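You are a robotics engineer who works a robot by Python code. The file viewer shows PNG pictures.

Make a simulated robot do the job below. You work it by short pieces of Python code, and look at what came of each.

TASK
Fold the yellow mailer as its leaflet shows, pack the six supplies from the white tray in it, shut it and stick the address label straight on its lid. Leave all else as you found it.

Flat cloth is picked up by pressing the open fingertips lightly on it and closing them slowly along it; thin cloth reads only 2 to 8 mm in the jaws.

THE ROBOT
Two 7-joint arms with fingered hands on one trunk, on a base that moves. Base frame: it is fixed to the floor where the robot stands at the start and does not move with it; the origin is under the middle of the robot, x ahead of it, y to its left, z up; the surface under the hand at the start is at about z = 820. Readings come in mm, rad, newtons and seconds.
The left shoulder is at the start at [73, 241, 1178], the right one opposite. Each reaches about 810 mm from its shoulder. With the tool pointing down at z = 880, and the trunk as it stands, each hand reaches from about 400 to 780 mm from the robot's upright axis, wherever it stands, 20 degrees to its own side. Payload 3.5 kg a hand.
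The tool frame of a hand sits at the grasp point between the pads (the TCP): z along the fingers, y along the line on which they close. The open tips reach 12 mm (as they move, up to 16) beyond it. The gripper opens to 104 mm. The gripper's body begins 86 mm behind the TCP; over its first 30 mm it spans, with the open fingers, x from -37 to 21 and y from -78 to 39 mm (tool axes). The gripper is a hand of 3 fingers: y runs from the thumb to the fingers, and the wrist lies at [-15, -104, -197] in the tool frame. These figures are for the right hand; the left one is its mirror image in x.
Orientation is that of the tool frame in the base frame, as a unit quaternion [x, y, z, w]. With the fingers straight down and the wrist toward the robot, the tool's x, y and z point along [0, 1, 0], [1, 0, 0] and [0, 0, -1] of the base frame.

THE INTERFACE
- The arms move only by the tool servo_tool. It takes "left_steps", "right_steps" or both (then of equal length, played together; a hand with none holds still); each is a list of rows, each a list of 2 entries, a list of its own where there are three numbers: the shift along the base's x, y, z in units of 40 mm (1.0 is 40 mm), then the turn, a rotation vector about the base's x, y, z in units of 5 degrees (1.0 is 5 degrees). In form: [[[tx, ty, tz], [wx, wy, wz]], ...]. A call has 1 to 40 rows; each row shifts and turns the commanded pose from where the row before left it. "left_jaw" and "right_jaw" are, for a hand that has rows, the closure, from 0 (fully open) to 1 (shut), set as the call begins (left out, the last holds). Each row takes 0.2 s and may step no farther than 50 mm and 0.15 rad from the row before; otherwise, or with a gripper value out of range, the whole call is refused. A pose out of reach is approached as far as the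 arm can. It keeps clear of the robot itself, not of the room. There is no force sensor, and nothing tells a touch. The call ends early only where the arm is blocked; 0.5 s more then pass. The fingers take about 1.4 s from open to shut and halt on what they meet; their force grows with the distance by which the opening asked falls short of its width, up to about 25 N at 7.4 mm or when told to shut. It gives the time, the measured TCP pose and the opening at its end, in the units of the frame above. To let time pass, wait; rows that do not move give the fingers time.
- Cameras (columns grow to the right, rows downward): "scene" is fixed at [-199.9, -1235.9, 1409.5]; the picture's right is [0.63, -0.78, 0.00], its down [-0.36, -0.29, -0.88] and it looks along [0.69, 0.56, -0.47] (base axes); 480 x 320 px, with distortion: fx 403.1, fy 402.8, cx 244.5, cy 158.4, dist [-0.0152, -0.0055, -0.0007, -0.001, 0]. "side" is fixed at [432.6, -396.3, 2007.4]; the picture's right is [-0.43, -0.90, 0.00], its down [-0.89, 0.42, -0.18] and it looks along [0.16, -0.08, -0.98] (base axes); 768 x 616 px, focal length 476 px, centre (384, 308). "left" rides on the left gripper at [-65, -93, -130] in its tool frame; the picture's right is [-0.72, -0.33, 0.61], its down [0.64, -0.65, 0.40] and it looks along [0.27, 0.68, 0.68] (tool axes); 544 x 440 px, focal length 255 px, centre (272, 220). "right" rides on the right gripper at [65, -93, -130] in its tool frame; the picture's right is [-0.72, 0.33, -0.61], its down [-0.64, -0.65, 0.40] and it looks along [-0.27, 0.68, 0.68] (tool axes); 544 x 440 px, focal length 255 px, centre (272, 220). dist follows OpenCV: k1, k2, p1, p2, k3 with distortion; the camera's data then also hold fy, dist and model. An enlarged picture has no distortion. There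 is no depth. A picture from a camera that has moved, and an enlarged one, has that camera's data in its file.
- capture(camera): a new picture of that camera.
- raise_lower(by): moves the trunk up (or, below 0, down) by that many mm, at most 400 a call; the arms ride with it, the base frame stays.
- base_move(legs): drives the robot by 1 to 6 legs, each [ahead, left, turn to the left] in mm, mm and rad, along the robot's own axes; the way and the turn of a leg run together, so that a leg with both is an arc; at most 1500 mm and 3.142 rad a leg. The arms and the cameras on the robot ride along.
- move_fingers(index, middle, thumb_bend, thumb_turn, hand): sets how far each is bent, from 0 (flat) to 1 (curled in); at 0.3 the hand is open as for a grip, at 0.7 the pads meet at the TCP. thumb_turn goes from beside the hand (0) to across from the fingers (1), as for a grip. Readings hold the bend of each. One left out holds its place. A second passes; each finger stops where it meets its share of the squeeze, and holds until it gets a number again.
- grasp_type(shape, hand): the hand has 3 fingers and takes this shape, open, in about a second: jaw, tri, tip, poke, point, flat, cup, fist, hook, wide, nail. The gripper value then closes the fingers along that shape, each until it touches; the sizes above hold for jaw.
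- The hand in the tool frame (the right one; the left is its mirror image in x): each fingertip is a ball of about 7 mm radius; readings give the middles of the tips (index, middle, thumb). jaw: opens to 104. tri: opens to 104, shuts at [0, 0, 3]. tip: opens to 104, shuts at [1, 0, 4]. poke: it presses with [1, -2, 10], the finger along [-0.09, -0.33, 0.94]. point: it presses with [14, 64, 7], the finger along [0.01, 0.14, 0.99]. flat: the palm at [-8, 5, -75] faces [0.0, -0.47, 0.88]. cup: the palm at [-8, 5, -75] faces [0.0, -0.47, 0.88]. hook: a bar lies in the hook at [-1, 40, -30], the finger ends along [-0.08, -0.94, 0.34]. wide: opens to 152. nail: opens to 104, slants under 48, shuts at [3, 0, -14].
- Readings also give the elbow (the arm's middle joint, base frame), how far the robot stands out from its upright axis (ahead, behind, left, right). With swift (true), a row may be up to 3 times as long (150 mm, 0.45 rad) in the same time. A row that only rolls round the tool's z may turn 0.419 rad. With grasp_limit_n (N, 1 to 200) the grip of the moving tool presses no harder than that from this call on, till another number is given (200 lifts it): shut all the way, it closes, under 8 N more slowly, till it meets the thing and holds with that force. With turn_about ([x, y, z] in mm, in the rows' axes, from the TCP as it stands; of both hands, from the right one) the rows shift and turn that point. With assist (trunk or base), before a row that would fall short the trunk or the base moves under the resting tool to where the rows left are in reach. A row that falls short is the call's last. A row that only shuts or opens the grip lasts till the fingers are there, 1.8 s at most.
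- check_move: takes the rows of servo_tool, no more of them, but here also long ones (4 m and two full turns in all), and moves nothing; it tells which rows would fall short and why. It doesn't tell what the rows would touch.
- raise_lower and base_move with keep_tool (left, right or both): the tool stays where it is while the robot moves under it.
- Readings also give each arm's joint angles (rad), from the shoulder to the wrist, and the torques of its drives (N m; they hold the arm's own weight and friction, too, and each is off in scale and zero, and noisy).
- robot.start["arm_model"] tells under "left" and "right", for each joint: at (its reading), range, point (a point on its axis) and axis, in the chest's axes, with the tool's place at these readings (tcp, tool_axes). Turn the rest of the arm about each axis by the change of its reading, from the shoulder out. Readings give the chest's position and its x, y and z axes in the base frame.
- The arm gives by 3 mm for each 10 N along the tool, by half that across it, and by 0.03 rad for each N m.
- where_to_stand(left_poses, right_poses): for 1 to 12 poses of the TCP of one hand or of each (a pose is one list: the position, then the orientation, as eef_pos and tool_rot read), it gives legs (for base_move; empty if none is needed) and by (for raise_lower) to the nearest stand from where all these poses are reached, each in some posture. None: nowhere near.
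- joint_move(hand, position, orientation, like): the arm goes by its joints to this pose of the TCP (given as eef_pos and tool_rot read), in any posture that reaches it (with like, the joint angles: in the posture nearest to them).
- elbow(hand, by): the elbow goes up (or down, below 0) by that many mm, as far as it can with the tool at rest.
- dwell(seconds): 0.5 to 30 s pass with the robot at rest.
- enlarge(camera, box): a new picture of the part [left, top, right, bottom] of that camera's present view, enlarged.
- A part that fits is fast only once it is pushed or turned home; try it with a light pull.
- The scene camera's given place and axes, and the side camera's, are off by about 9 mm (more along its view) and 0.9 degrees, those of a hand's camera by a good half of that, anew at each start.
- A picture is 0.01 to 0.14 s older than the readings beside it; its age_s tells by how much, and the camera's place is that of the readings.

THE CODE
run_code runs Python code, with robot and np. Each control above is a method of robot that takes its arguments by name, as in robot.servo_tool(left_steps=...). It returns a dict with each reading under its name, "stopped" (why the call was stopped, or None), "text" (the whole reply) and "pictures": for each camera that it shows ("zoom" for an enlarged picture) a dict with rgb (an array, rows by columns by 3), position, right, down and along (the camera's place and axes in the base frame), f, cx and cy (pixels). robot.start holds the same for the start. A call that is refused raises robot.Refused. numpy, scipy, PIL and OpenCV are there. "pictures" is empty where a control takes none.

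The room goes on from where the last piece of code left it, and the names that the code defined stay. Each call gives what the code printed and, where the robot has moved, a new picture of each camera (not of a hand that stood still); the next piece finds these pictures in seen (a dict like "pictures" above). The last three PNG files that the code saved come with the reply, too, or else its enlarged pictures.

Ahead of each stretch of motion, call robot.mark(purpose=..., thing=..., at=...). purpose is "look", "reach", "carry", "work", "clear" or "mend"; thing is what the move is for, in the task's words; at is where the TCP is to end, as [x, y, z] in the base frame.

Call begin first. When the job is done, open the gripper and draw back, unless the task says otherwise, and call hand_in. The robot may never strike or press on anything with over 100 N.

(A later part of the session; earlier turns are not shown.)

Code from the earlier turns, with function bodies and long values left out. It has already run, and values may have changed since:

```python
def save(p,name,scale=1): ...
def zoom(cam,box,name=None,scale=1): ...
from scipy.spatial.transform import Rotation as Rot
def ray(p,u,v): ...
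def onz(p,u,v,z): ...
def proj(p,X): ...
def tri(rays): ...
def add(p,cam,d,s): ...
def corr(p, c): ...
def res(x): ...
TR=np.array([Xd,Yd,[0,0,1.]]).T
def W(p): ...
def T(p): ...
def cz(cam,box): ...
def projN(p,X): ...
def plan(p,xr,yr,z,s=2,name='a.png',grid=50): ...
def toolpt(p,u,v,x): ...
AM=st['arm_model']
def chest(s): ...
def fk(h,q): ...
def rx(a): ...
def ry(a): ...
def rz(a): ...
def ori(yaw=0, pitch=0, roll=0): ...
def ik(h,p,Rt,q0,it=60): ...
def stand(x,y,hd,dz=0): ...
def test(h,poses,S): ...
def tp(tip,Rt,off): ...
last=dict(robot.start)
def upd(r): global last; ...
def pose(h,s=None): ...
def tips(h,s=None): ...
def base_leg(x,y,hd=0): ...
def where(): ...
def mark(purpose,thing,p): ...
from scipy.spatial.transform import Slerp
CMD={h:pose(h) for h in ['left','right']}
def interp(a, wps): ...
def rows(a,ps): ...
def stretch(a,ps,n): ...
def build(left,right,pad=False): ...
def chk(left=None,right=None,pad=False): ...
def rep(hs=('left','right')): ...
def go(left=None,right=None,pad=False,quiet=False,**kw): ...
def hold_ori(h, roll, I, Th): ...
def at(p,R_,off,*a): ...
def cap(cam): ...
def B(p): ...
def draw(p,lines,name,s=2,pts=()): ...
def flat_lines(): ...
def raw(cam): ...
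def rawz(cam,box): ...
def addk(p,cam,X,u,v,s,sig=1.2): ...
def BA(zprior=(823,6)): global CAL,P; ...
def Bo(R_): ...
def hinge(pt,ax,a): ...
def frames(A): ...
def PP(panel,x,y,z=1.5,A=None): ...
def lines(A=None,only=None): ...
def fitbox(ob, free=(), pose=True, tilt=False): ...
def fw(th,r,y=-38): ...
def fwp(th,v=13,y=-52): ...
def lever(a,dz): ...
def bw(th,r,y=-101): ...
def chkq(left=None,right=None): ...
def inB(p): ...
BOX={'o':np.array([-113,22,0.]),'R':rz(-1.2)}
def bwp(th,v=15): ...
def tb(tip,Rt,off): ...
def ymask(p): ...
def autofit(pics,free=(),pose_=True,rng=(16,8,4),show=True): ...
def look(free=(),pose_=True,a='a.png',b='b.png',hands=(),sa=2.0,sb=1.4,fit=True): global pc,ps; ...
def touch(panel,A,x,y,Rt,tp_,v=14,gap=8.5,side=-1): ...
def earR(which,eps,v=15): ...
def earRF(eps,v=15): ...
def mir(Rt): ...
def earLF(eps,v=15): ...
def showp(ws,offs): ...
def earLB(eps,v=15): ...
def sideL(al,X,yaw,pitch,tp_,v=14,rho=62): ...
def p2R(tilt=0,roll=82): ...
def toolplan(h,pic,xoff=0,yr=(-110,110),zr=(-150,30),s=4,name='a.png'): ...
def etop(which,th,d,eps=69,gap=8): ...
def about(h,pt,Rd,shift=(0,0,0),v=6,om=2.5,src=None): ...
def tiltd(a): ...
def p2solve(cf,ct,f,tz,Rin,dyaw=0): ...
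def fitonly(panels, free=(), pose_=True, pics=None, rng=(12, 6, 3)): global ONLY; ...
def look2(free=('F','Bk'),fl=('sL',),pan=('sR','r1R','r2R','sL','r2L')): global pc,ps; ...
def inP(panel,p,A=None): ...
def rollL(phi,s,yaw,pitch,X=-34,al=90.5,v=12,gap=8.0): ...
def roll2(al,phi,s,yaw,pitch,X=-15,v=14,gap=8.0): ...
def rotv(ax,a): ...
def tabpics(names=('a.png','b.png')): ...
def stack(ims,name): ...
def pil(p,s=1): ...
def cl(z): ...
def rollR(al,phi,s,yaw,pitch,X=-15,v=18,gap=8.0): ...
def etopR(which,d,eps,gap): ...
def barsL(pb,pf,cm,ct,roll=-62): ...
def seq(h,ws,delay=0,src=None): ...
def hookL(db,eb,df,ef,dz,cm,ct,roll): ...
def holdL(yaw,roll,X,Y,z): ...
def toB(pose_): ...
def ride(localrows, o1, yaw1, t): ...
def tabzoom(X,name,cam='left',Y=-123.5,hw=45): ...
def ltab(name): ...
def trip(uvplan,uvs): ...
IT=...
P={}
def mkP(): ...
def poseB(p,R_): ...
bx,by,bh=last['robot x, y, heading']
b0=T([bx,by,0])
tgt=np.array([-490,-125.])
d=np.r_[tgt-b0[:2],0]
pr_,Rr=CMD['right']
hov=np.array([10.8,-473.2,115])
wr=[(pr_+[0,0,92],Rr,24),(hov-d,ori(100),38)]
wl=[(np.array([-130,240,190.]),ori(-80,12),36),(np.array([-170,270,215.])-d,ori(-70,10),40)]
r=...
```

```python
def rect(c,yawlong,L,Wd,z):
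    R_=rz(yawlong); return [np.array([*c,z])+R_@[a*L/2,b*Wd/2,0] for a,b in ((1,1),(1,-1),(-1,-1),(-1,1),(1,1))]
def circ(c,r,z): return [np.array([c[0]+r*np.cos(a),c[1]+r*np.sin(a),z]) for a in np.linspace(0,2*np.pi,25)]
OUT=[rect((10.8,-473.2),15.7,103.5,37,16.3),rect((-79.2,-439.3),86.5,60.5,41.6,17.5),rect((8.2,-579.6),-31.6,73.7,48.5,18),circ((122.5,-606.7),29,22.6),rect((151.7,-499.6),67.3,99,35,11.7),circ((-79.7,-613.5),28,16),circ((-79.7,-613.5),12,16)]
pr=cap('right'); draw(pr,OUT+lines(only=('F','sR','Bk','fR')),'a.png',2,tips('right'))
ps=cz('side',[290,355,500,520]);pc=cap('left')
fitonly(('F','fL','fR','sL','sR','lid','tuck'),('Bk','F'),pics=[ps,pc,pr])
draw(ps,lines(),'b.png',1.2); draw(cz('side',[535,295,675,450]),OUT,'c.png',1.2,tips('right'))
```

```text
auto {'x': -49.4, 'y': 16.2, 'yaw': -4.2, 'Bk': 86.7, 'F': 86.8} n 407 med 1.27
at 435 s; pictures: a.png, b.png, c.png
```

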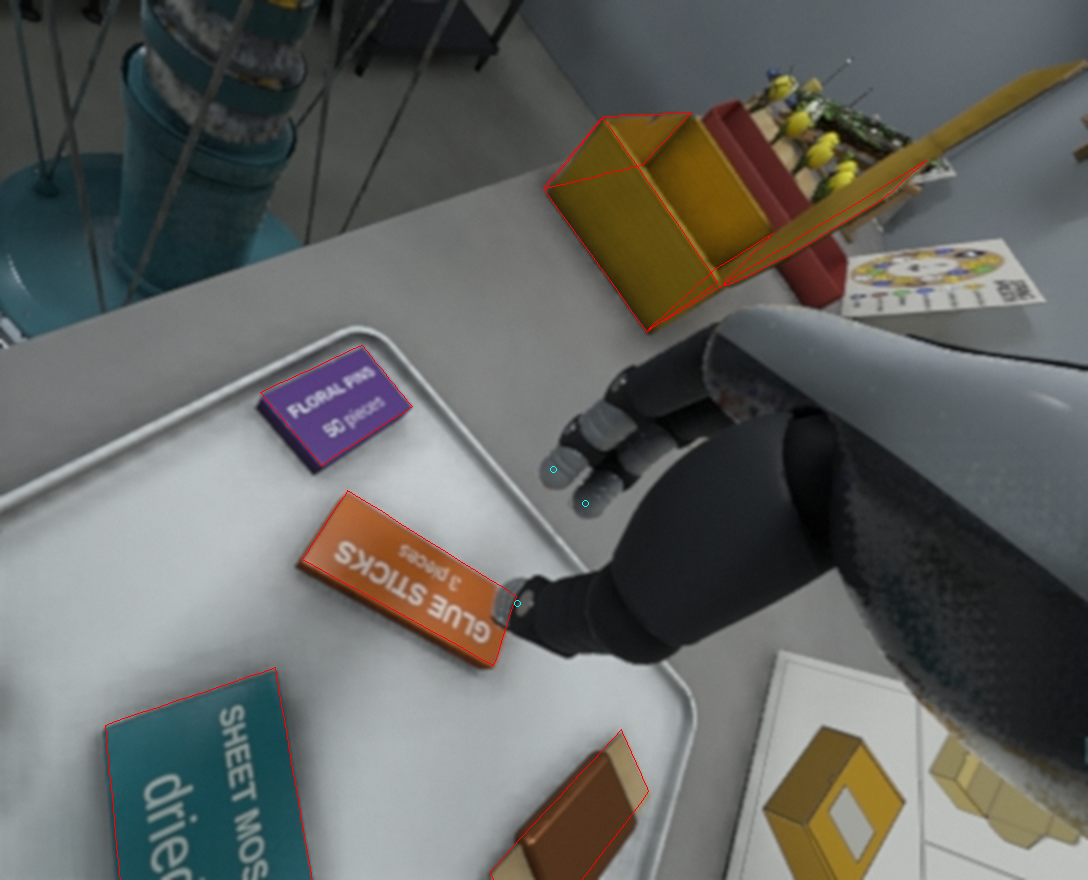

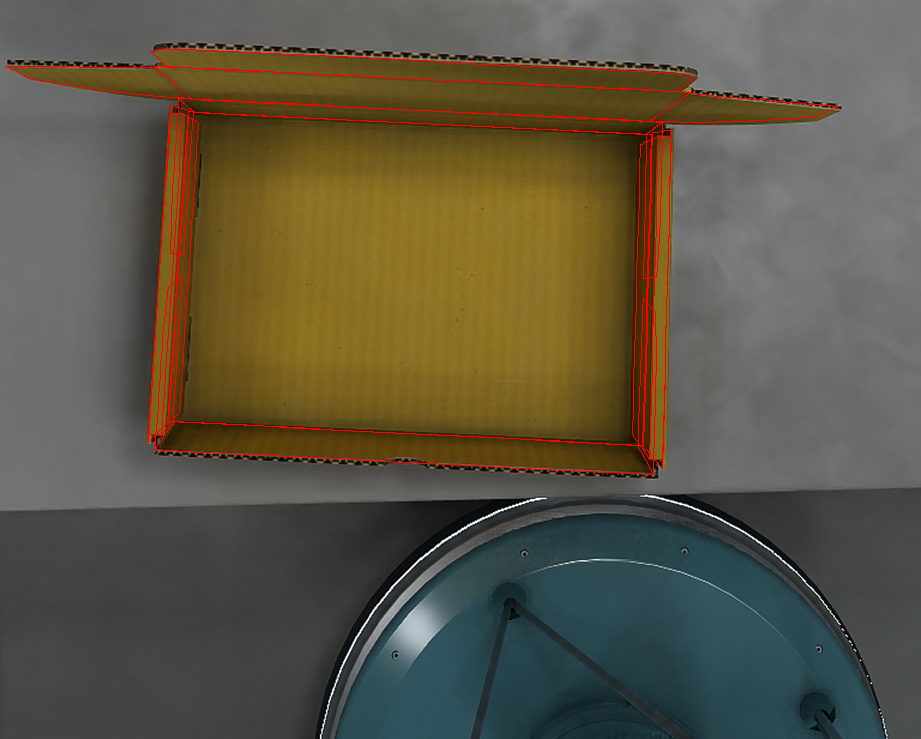

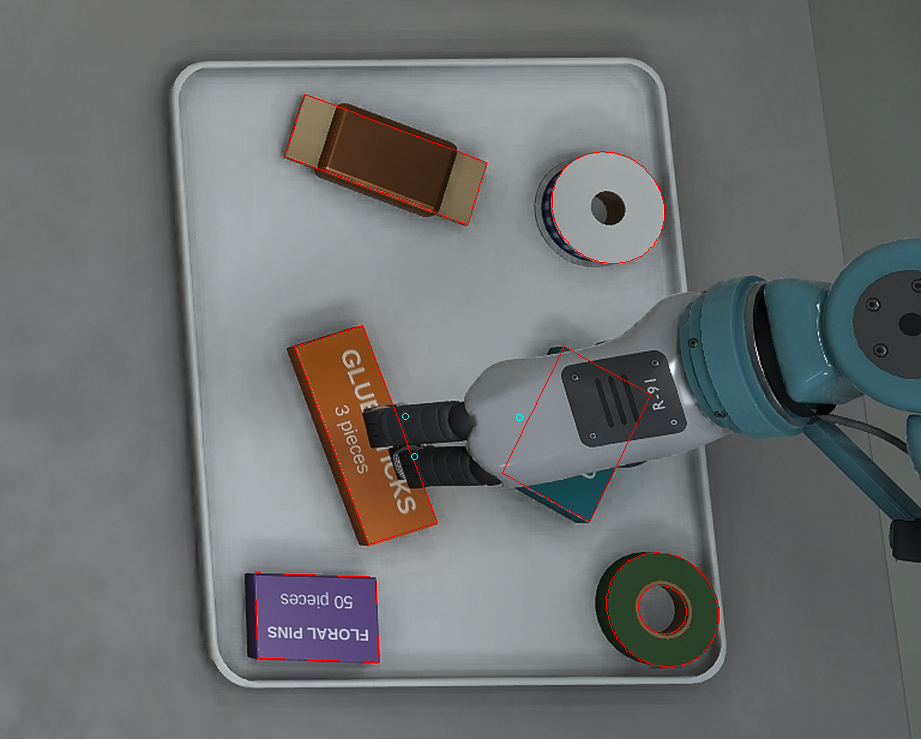

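```python
IT['glue']['to']=(5,58); IT['paddle']['to']=(5,58); IT['spool']['to']=(-2,5); IT['moss']['to']=(-2,-55); IT['pins']['to']=(-2,-55); IT['tape']['to']=(18,5)
NAME={'glue':'glue sticks','paddle':'wire paddle','moss':'sheet moss','pins':'floral pins','spool':'ribbon spool','tape':'floral tape'}
def cw(h): return float(np.clip(0.62+(36-h)/73,0,1))
ER=np.zeros(3)
def grip(k,z=15.5): v=IT[k]; return np.array([*v['c'],z]),ori(v['yaw'])
g,Rg=grip('glue')
ws=[(g+[0,0,32],Rg,26)]
mark('reach',NAME['glue'],g)
r=go(right=ws,right_jaw=cw(33.5))
ER=pose('right')[0]-CMD['right'][0]
r=go(right=[(g-ER,Rg,12)])
print(last['right_fingertips'])
draw(cap('right'),OUT,'a.png',2,tips('right'))
```

```text
right tcp [  11.55 -473.04   47.7 ] err [0.75 0.16 0.2 ] rot [ 0.15 -0.07  0.02] w 49.7 elbow [-203.36 -587.15  355.5 ] 
   tips [[-3.0, -443.2, 44.2], [13.1, -438.0, 43.7], [20.7, -505.7, 44.7]] q [1.78, 0.883, -2.128, 1.119, -0.62, 1.288, 1.218]
right tcp [  11.5  -473.17   16.  ] err [1.45 0.18 0.7 ] rot [ 0.04 -0.11 -0.1 ] w 50.1 elbow [-198.15 -577.63  337.7 ] 
   tips [[-2.9, -443.4, 12.4], [13.1, -438.1, 11.9], [20.6, -505.8, 13.1]] q [1.696, 0.853, -2.115, 1.063, -0.609, 1.255, 1.168]
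[[5.9, 32.6, 3.6], [-11.0, 33.3, 4.1], [0.0, -33.9, 2.9]]
at 438 s; pictures: scene, right, side, a.png
```

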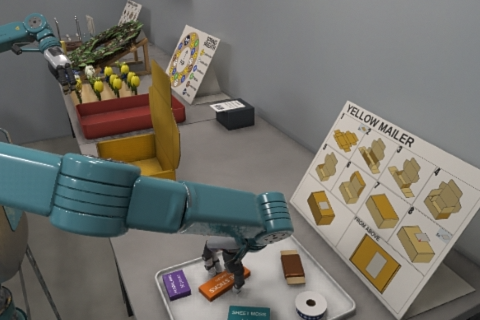

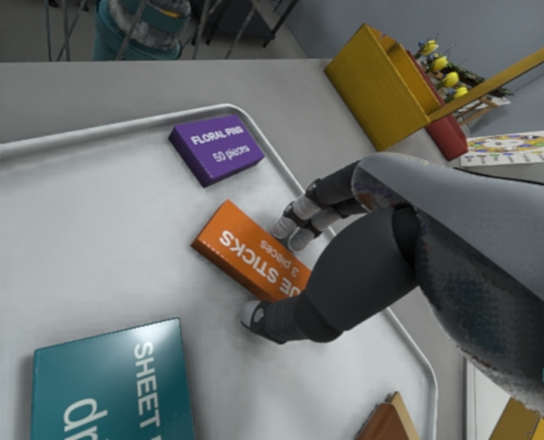

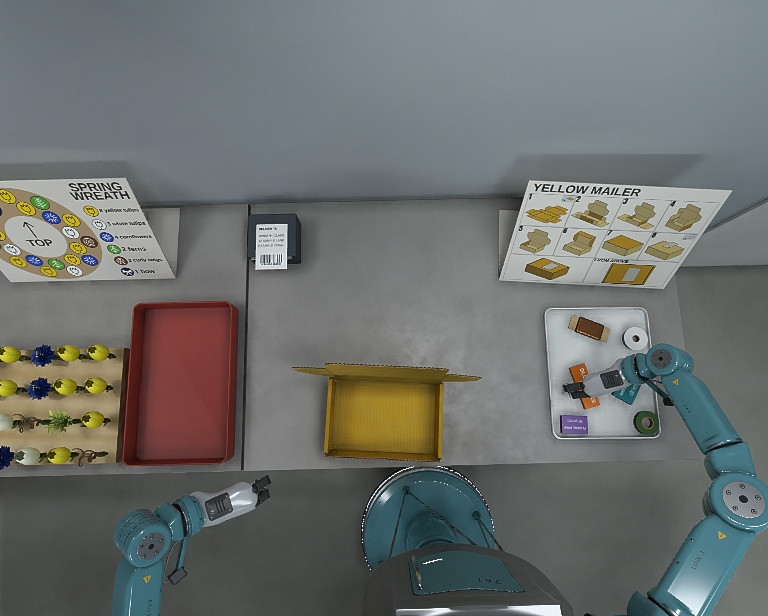

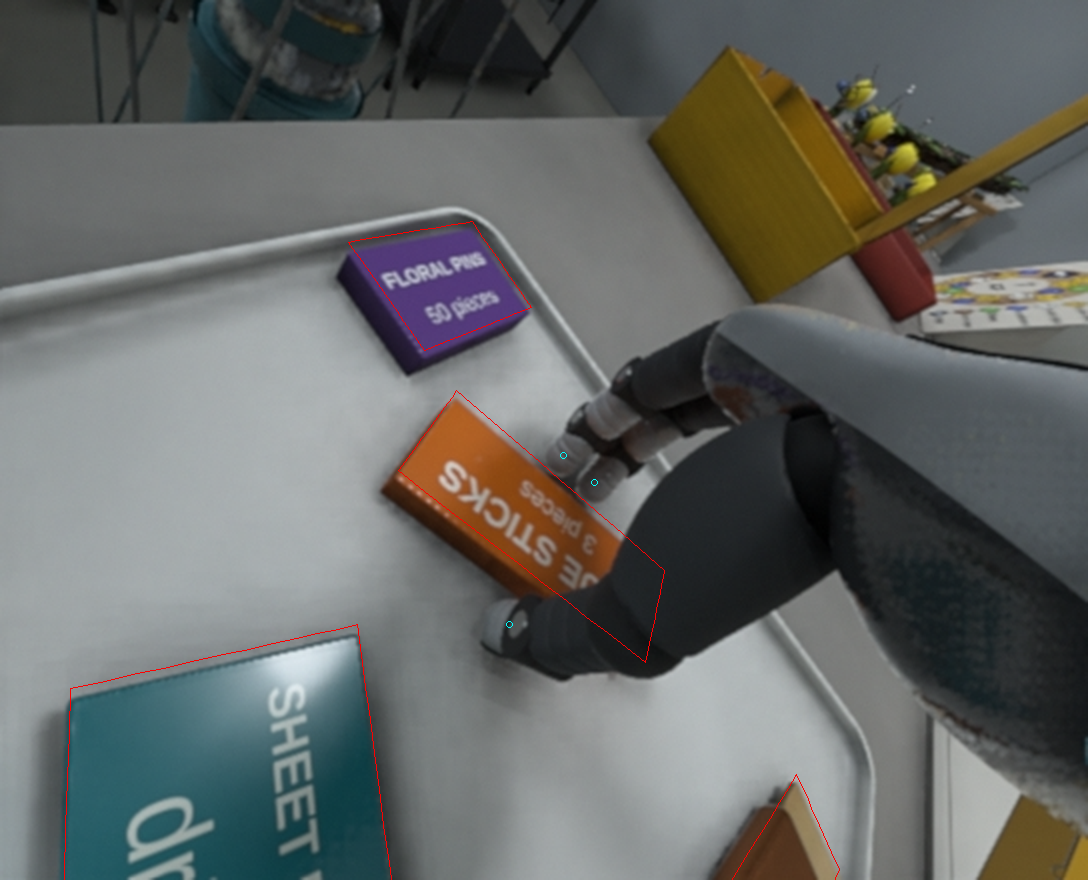

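```python
def close_(dz=0,lim=10,shift=(0,0,0)):
    p,R_=CMD['right']; r=go(right=[(p+[0,0,dz]+np.array(shift,float),R_)],right_jaw=1.0,grasp_limit_n=lim,quiet=True)
    print('width',last['right_width'],np.array(last['right_fingertips']).tolist(),'z',pose('right')[0][2].round(1)); return pose('right')[0][2]
def carry(k,zend=100):
    v=IT[k]; p,R_=CMD['right']; Rt=Bo(ori(v['ty'])); sl=Slerp([0,1],Rot.from_matrix([R_,Rt])); hi=B((*v['to'],zend))
    mid=np.array([-72,-265,128.]); a=p+[0,0,36]
    return [(a,R_,14),((a+mid)/2+[0,0,22],sl(.35).as_matrix(),38,8),(mid,sl(.7).as_matrix(),42,8),(np.array([min(hi[0],-55),hi[1]-45,128]),Rt,42,8),(hi-ER,Rt,24)]
ZG=close_(-1.5)
ws=carry('glue')
if last['right_width']>25 and chk(right=ws):
    mark('carry',NAME['glue'],B((*IT['glue']['to'],15)))
    r=go(right=ws)
pr=cap('right'); draw(pr,lines(only=('F','sR','Bk','sL','r2L','r2R')),'a.png',2,tips('right'))
draw(cz('side',[290,355,500,520]),lines(),'b.png',1.2)
```

```text
width 43.0 [[6.2, 25.7, 3.8], [-11.7, 26.9, 4.4], [-0.7, -30.8, 2.9]] z 16.7
21 rows: every row is in reach
right tcp [-39.26  75.98 101.4 ] err [1.68 2.5  1.6 ] rot [0.07 0.25 0.15] w 32.5 elbow [-126.42 -281.23  383.6 ] 
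   tips [[-43.6, 97.2, 97.4], [-27.0, 96.2, 97.5], [-41.6, 48.5, 98.1]] q [1.841, -0.206, -1.962, 1.18, -1.093, 0.613, 2.834]
at 448 s; pictures: scene, right, side, a.png, b.png
```

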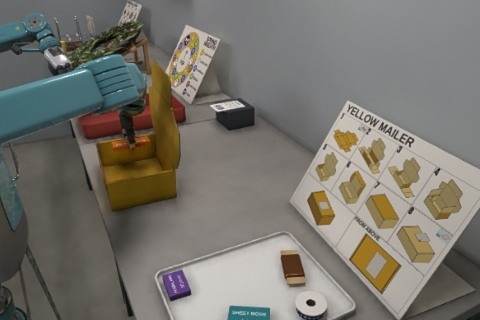

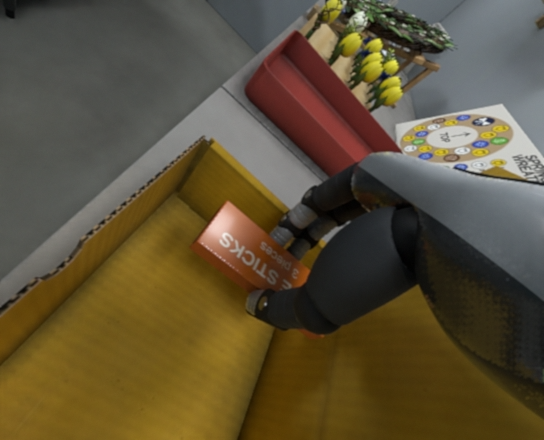

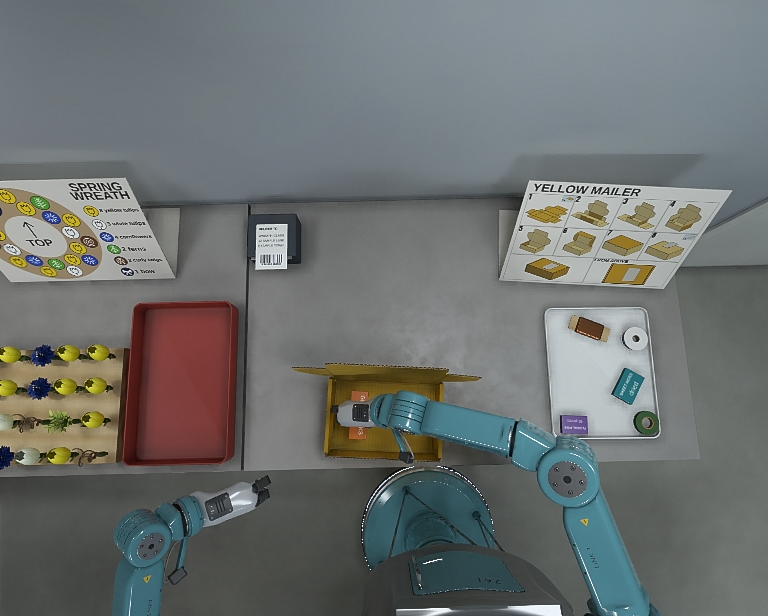

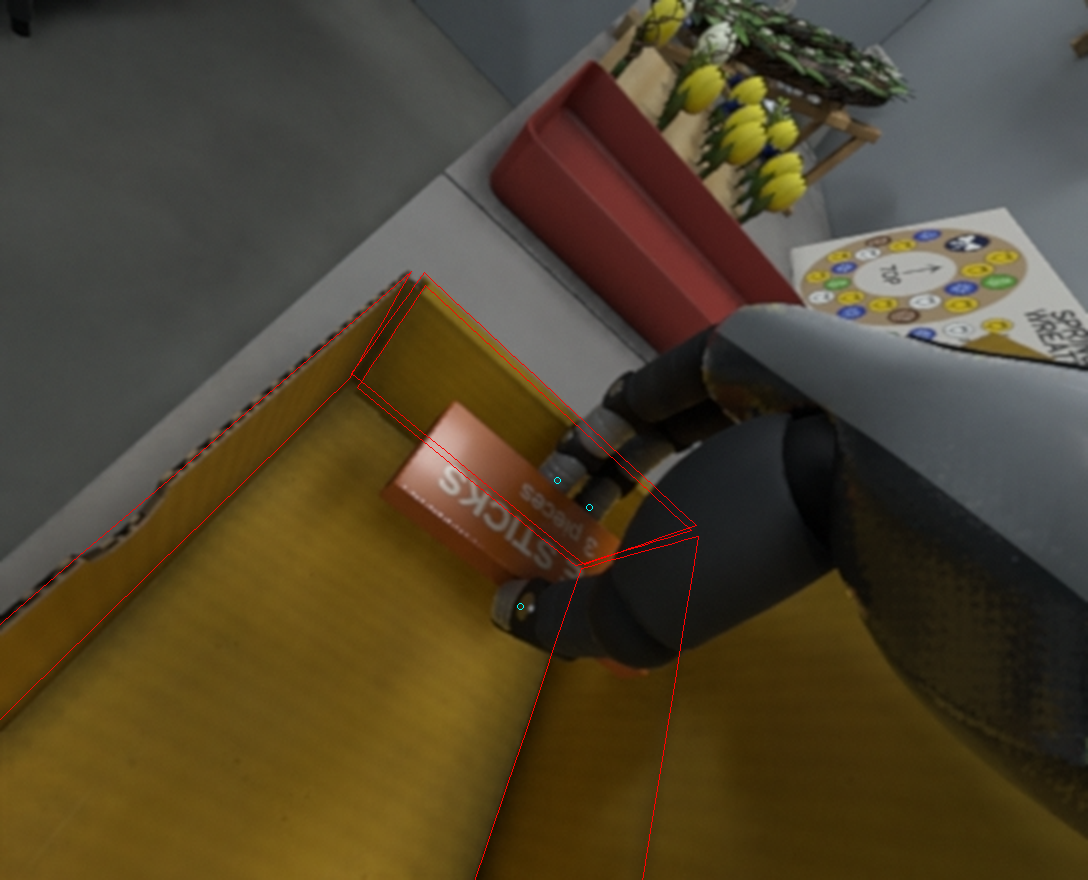

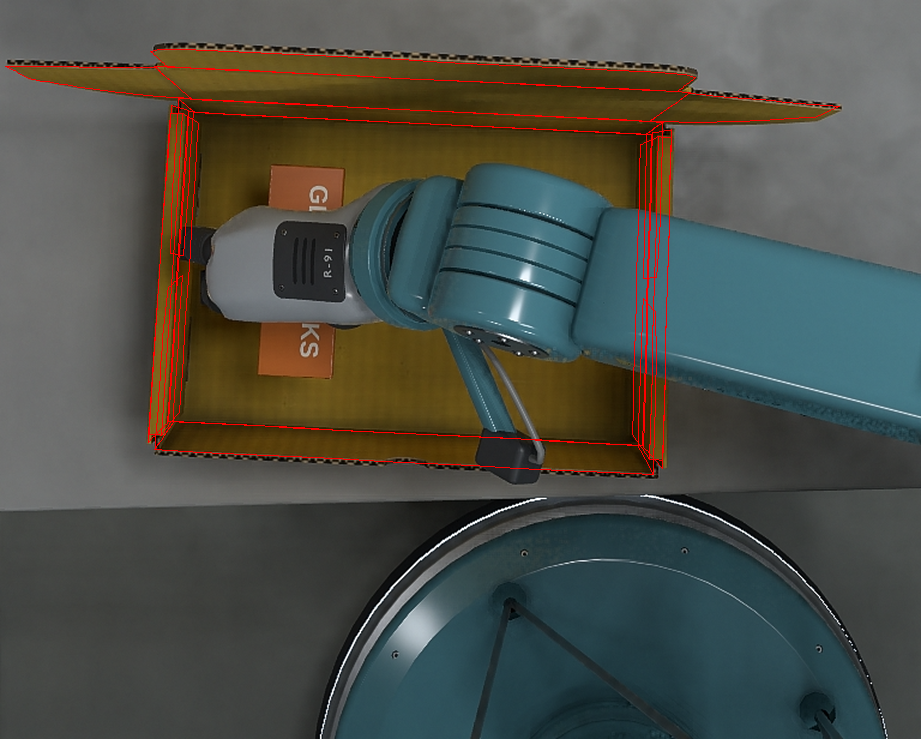

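```python
def setdown(k,z,open_h):
    v=IT[k]; Rt=Bo(ori(v['ty'])); e=pose('right')[0]-CMD['right'][0]; t=B((*v['to'],z))-e
    ws=[(t+[0,0,12],Rt,26),(t,Rt,7)]
    if not chk(right=ws): return False
    mark('carry',NAME[k],t); go(right=ws)
    print('at',inB(pose('right')[0]).round(1))
    mark('clear',NAME[k],t+[0,0,100]); go(right=[CMD['right']],right_jaw=cw(open_h),quiet=True); print(last['right_width'],last['right_fingertips'])
    return True
def toNext(k,h,zup=112,zh=32):
    p,R_=CMD['right']; g,Rg=grip(k); sl=Slerp([0,1],Rot.from_matrix([R_,Rg])); 
    up=np.array([p[0],p[1],zup]); mid=np.array([-72,-265,125.])
    w1=[(up,R_,28)]
    w2=[(np.array([min(p[0],-58),p[1]-55,125]),sl(.12).as_matrix(),42,8),(mid,sl(.5).as_matrix(),44,8),(g*[.8,1,0]+[0,30,88],sl(.9).as_matrix(),44,8),(g+[0,0,zh],Rg,28,8)]
    return w1,w2
if setdown('glue',16,30):
    w1,w2=toNext('paddle',33)
    print(chkq(right=w1+w2))
draw(cap('right'),lines(only=('F','sR','Bk','sL','r2L','r2R')),'a.png',2,tips('right'))
```

```text
5 rows: every row is in reach
right tcp [-40.46  72.35  16.5 ] err [1.4  1.22 2.1 ] rot [0.09 0.13 0.15] w 32.5 elbow [-129.94 -280.97  297.5 ] 
   tips [[-44.8, 93.6, 12.5], [-28.2, 92.5, 12.6], [-42.8, 44.9, 13.2]] q [1.534, -0.192, -1.845, 1.08, -1.431, 0.648, 2.836]
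at [ 4.8 56.7 16.5]
44.9 [[5.8, 30.1, 3.8], [-11.5, 28.6, 3.3], [0.1, -30.7, 3.1]]
every row is in reach
at 454 s; pictures: scene, right, side, a.png
```

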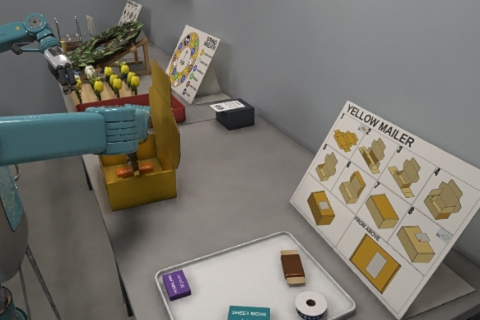

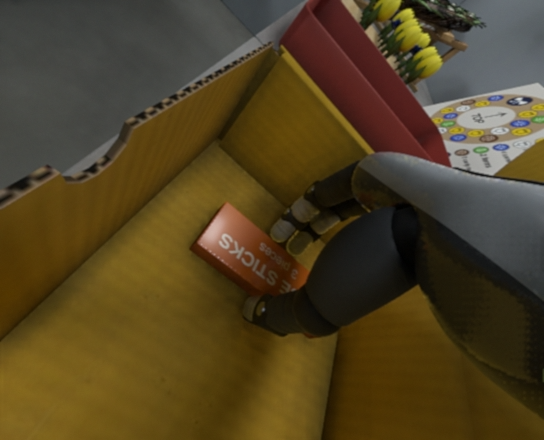

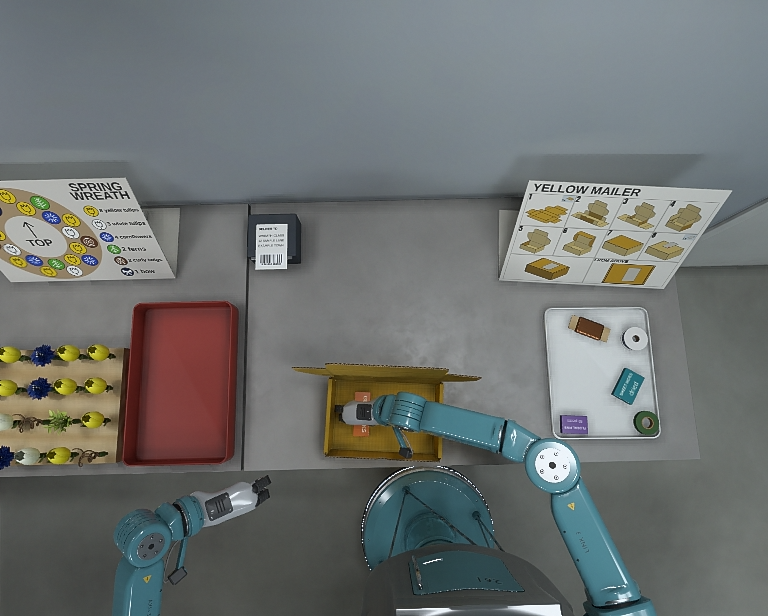

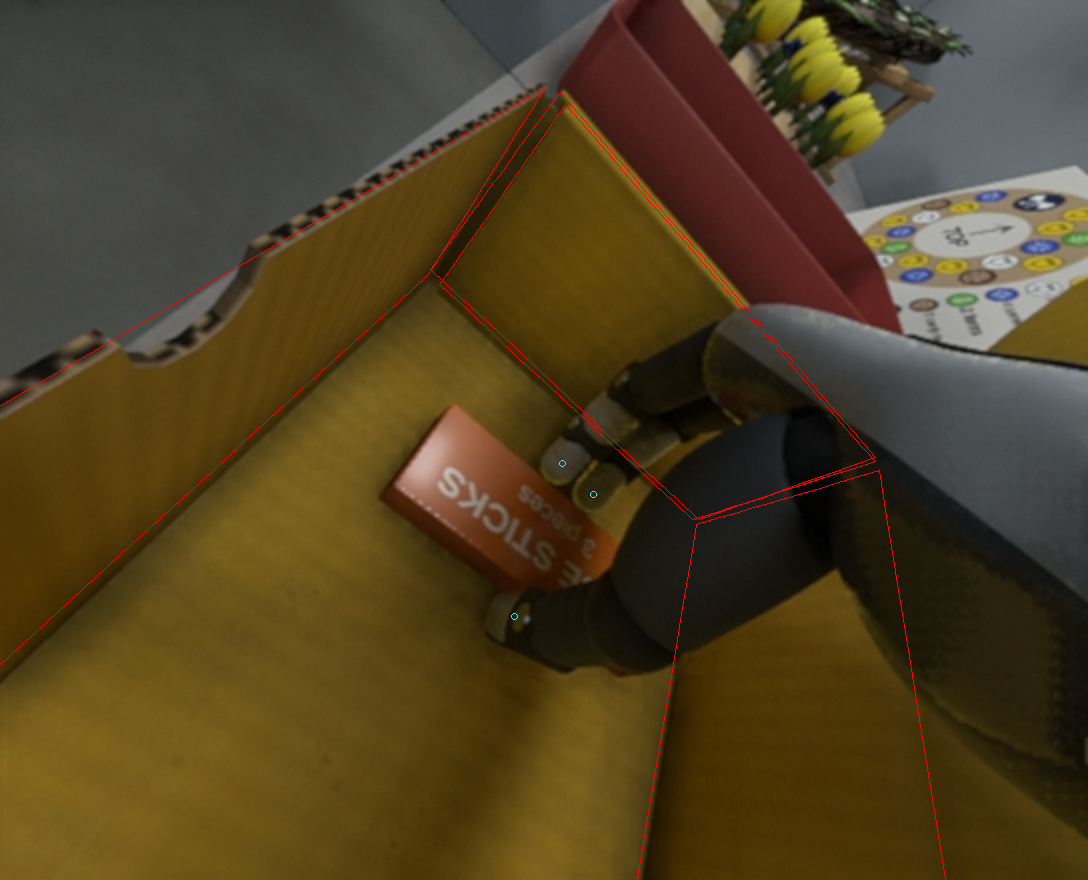

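```python
ltab('b.png')
g,Rg=grip('paddle',14.5)
mark('reach',NAME['paddle'],g)
r=go(right=w1+w2)
ER=pose('right')[0]-CMD['right'][0]
draw(cap('right'),OUT[2:],'a.png',2,tips('right'))
```

```text
right tcp [ 152.62 -499.3    49.  ] err [0.92 0.3  1.5 ] rot [ 0.4   0.25 -0.04] w 44.6 elbow [-183.94 -569.27  362.7 ] 
   tips [[182.6, -505.6, 45.0], [174.5, -520.9, 45.5], [124.3, -487.3, 46.1]] q [1.798, 0.806, -2.098, 1.346, 1.058, -0.813, 1.292]
at 463 s; pictures: scene, right, side, b.png, a.png
```

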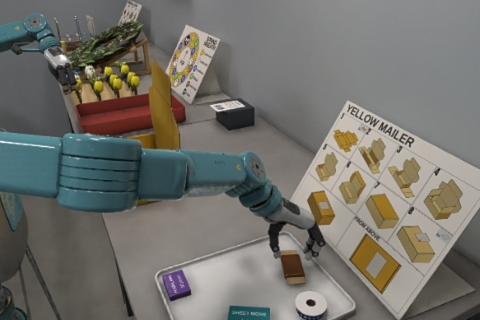

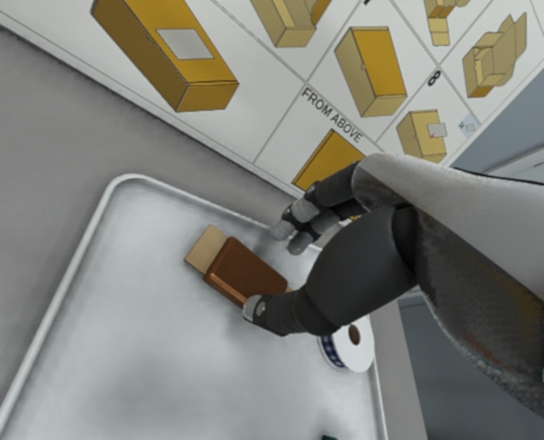

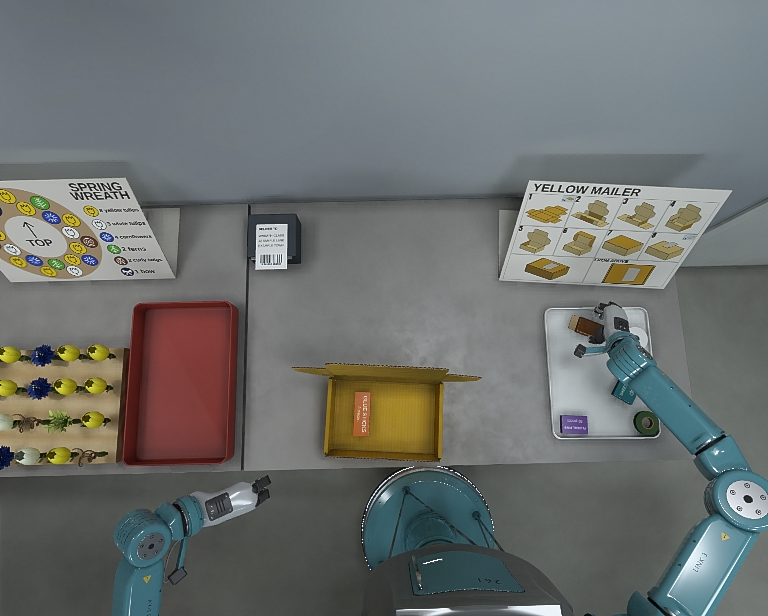

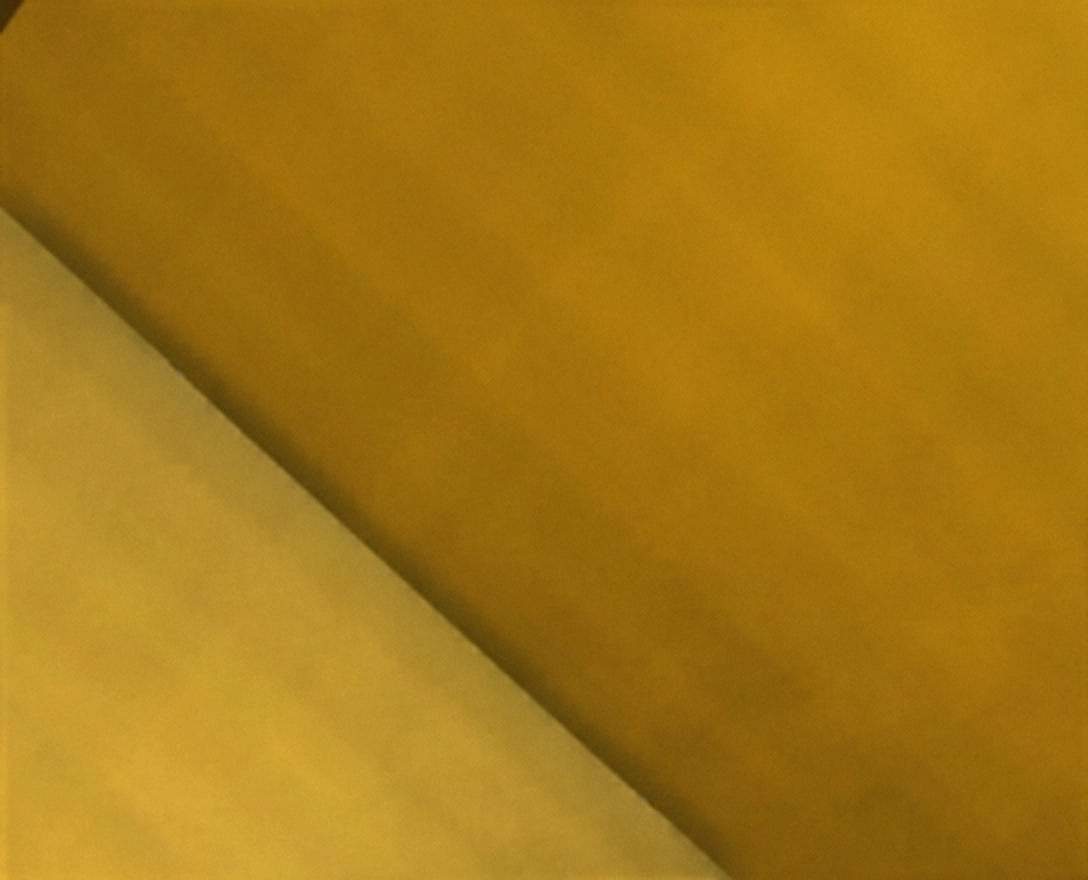

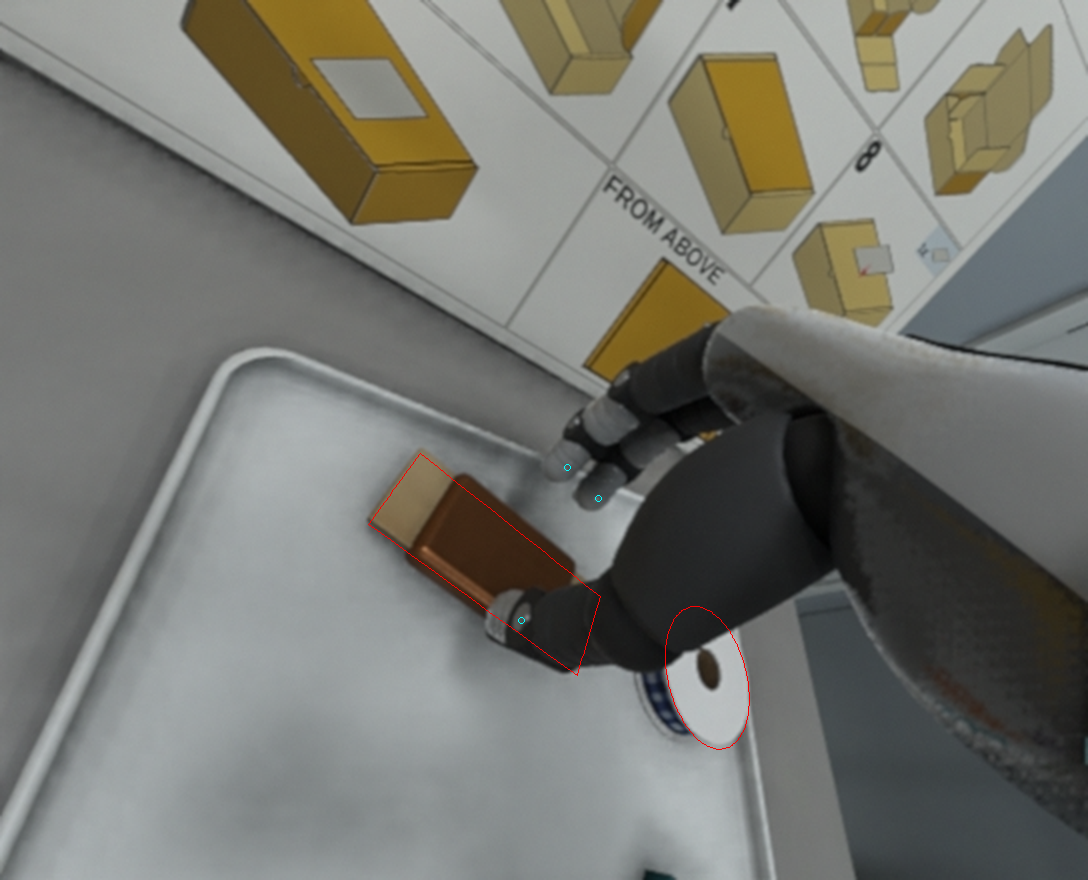

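```python
def close_(lim=10):
    r=go(right=[CMD['right']],right_jaw=1.0,grasp_limit_n=lim,quiet=True)
    print('width',last['right_width'],np.array(last['right_fingertips']).tolist(),'z',pose('right')[0][2].round(1)); return pose('right')[0][2]
r=go(right=[(g-ER,Rg,12)],right_jaw=cw(33))
ZG=close_()
pil(cz('right',[150,170,350,350])).save('b.png')
ws=carry('paddle')
if 30<last['right_width']<46 and chk(right=ws):
    mark('carry',NAME['paddle'],B((*IT['paddle']['to'],29)))
    r=go(right=ws)
pr=cap('right'); draw(pr,lines(only=('F','sR','Bk','sL','r2L','r2R')),'a.png',2,tips('right'))
```

```text
right tcp [ 152.93 -500.48   16.2 ] err [ 2.15 -0.58  3.2 ] rot [0.49 0.01 0.07] w 50.7 elbow [-178.74 -560.19  344.1 ] 
   tips [[184.3, -507.7, 11.6], [177.8, -522.6, 12.9], [121.4, -488.6, 13.6]] q [1.744, 0.771, -2.135, 1.293, 1.018, -0.742, 1.347]
width 38.5 [[6.3, 25.4, 5.2], [-11.2, 26.1, 4.4], [0.2, -29.3, 3.3]] z 15.9
24 rows: every row is in reach
right tcp [-39.43  73.71  96.4 ] err [ 1.67  0.36 -2.1 ] rot [0.07 0.25 0.15] w 36.0 elbow [-121.06 -294.17  333.2 ] 
   tips [[-43.7, 99.1, 92.2], [-26.0, 97.6, 92.3], [-41.4, 46.3, 93.1]] q [1.651, -0.152, -1.703, 1.185, 1.688, -0.798, -0.215]
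at 475 s; pictures: scene, right, side, b.png, a.png
```

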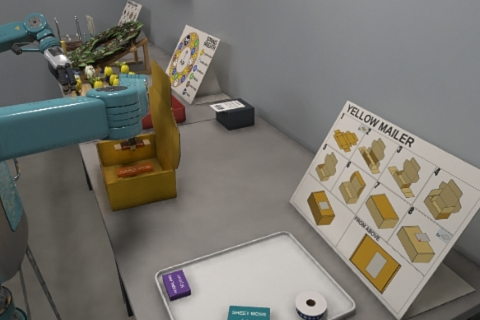

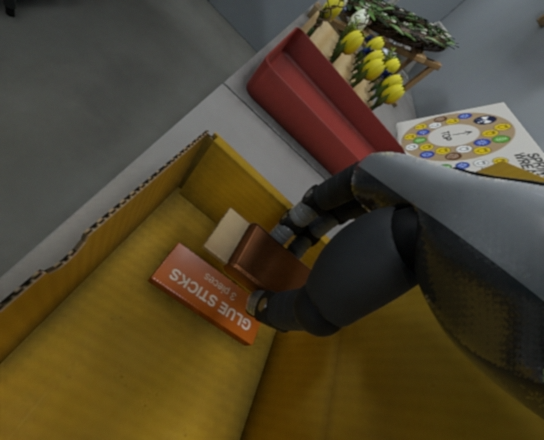

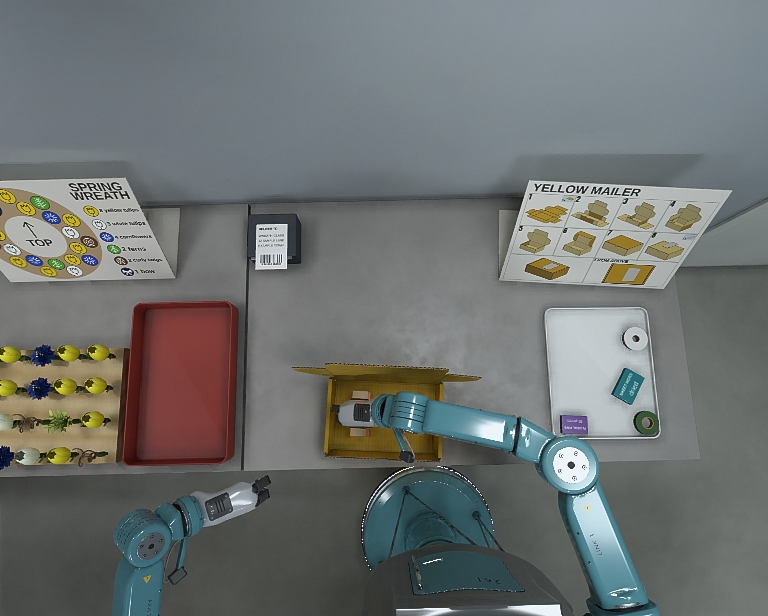

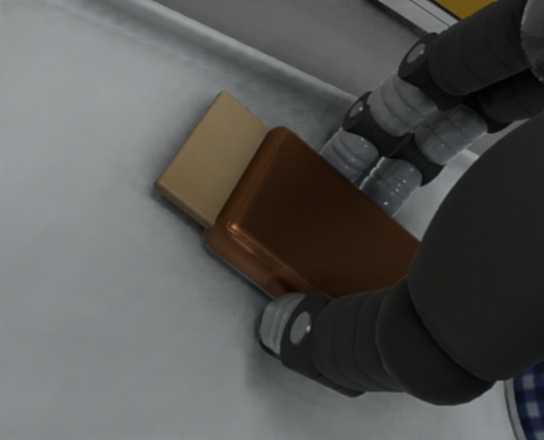

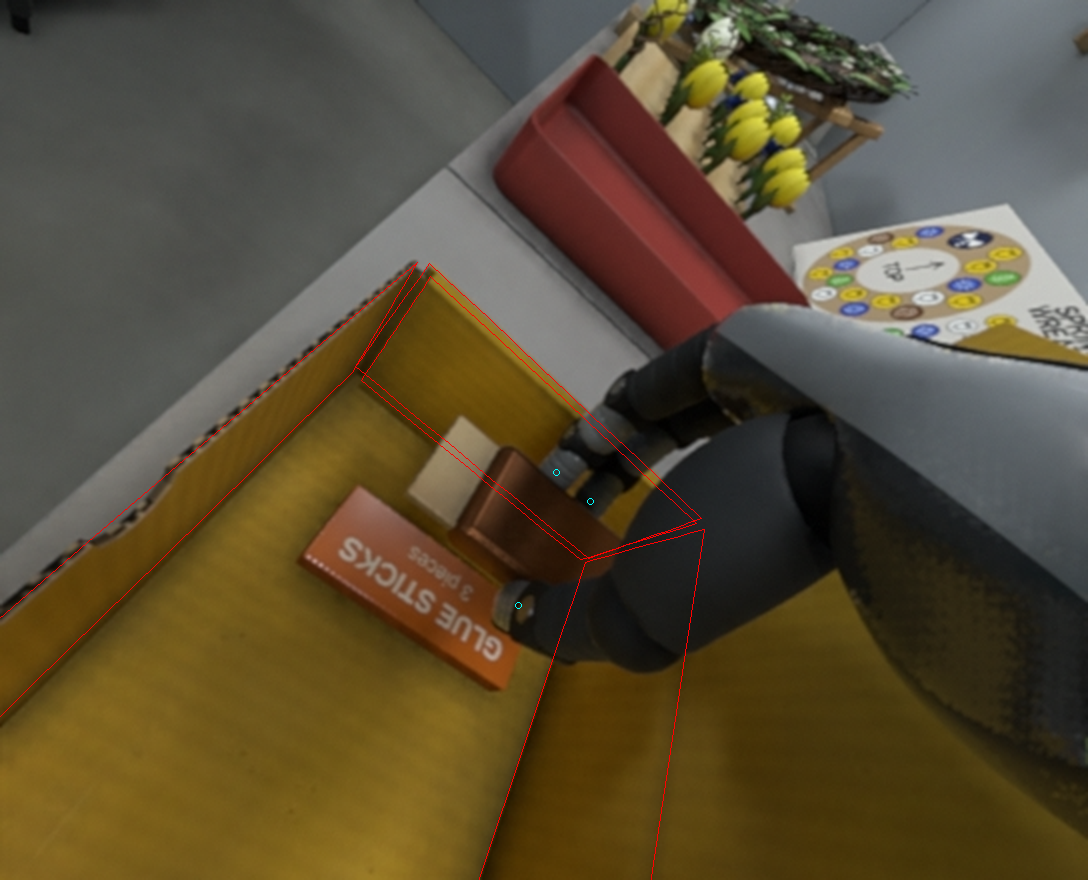

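```python
IT['paddle']['to']=(5,56)
if setdown('paddle',29.0,31):
    pil(cap('right')).resize((1088,880)).save('b.png')
    w1,w2=toNext('moss',38)
    if chk(right=w1+w2):
        g,Rg=grip('moss',15)
        mark('reach',NAME['moss'],g)
        r=go(right=w1+w2)
        ER=pose('right')[0]-CMD['right'][0]
draw(cap('right'),OUT[1:4]+OUT[5:],'a.png',2,tips('right'))
```

```text
5 rows: every row is in reach
right tcp [-40.24  69.71  30.2 ] err [ 1.77 -1.57 -0.9 ] rot [0.09 0.13 0.15] w 35.9 elbow [-132.26 -292.03  269.5 ] 
   tips [[-44.5, 95.1, 26.0], [-26.8, 93.6, 26.1], [-43.2, 41.9, 27.3]] q [1.414, -0.157, -1.606, 1.11, 1.466, -0.824, -0.283]
at [ 5.2 54.1 30.2]
46.6 [[6.8, 31.6, 4.0], [-11.8, 31.3, 3.9], [0.2, -32.3, 3.5]]
21 rows: every row is in reach
right tcp [   9.62 -580.01   48.2 ] err [ 1.42 -0.41  0.7 ] rot [ 0.01  0.23 -0.06] w 46.6 elbow [-302.16 -647.89  315.8 ] 
   tips [[20.4, -549.5, 44.2], [36.1, -559.6, 44.2], [-7.5, -607.4, 44.8]] q [1.333, 1.264, -1.431, 1.264, 2.166, -1.045, -1.271]
at 487 s; pictures: scene, right, side, b.png, a.png
```

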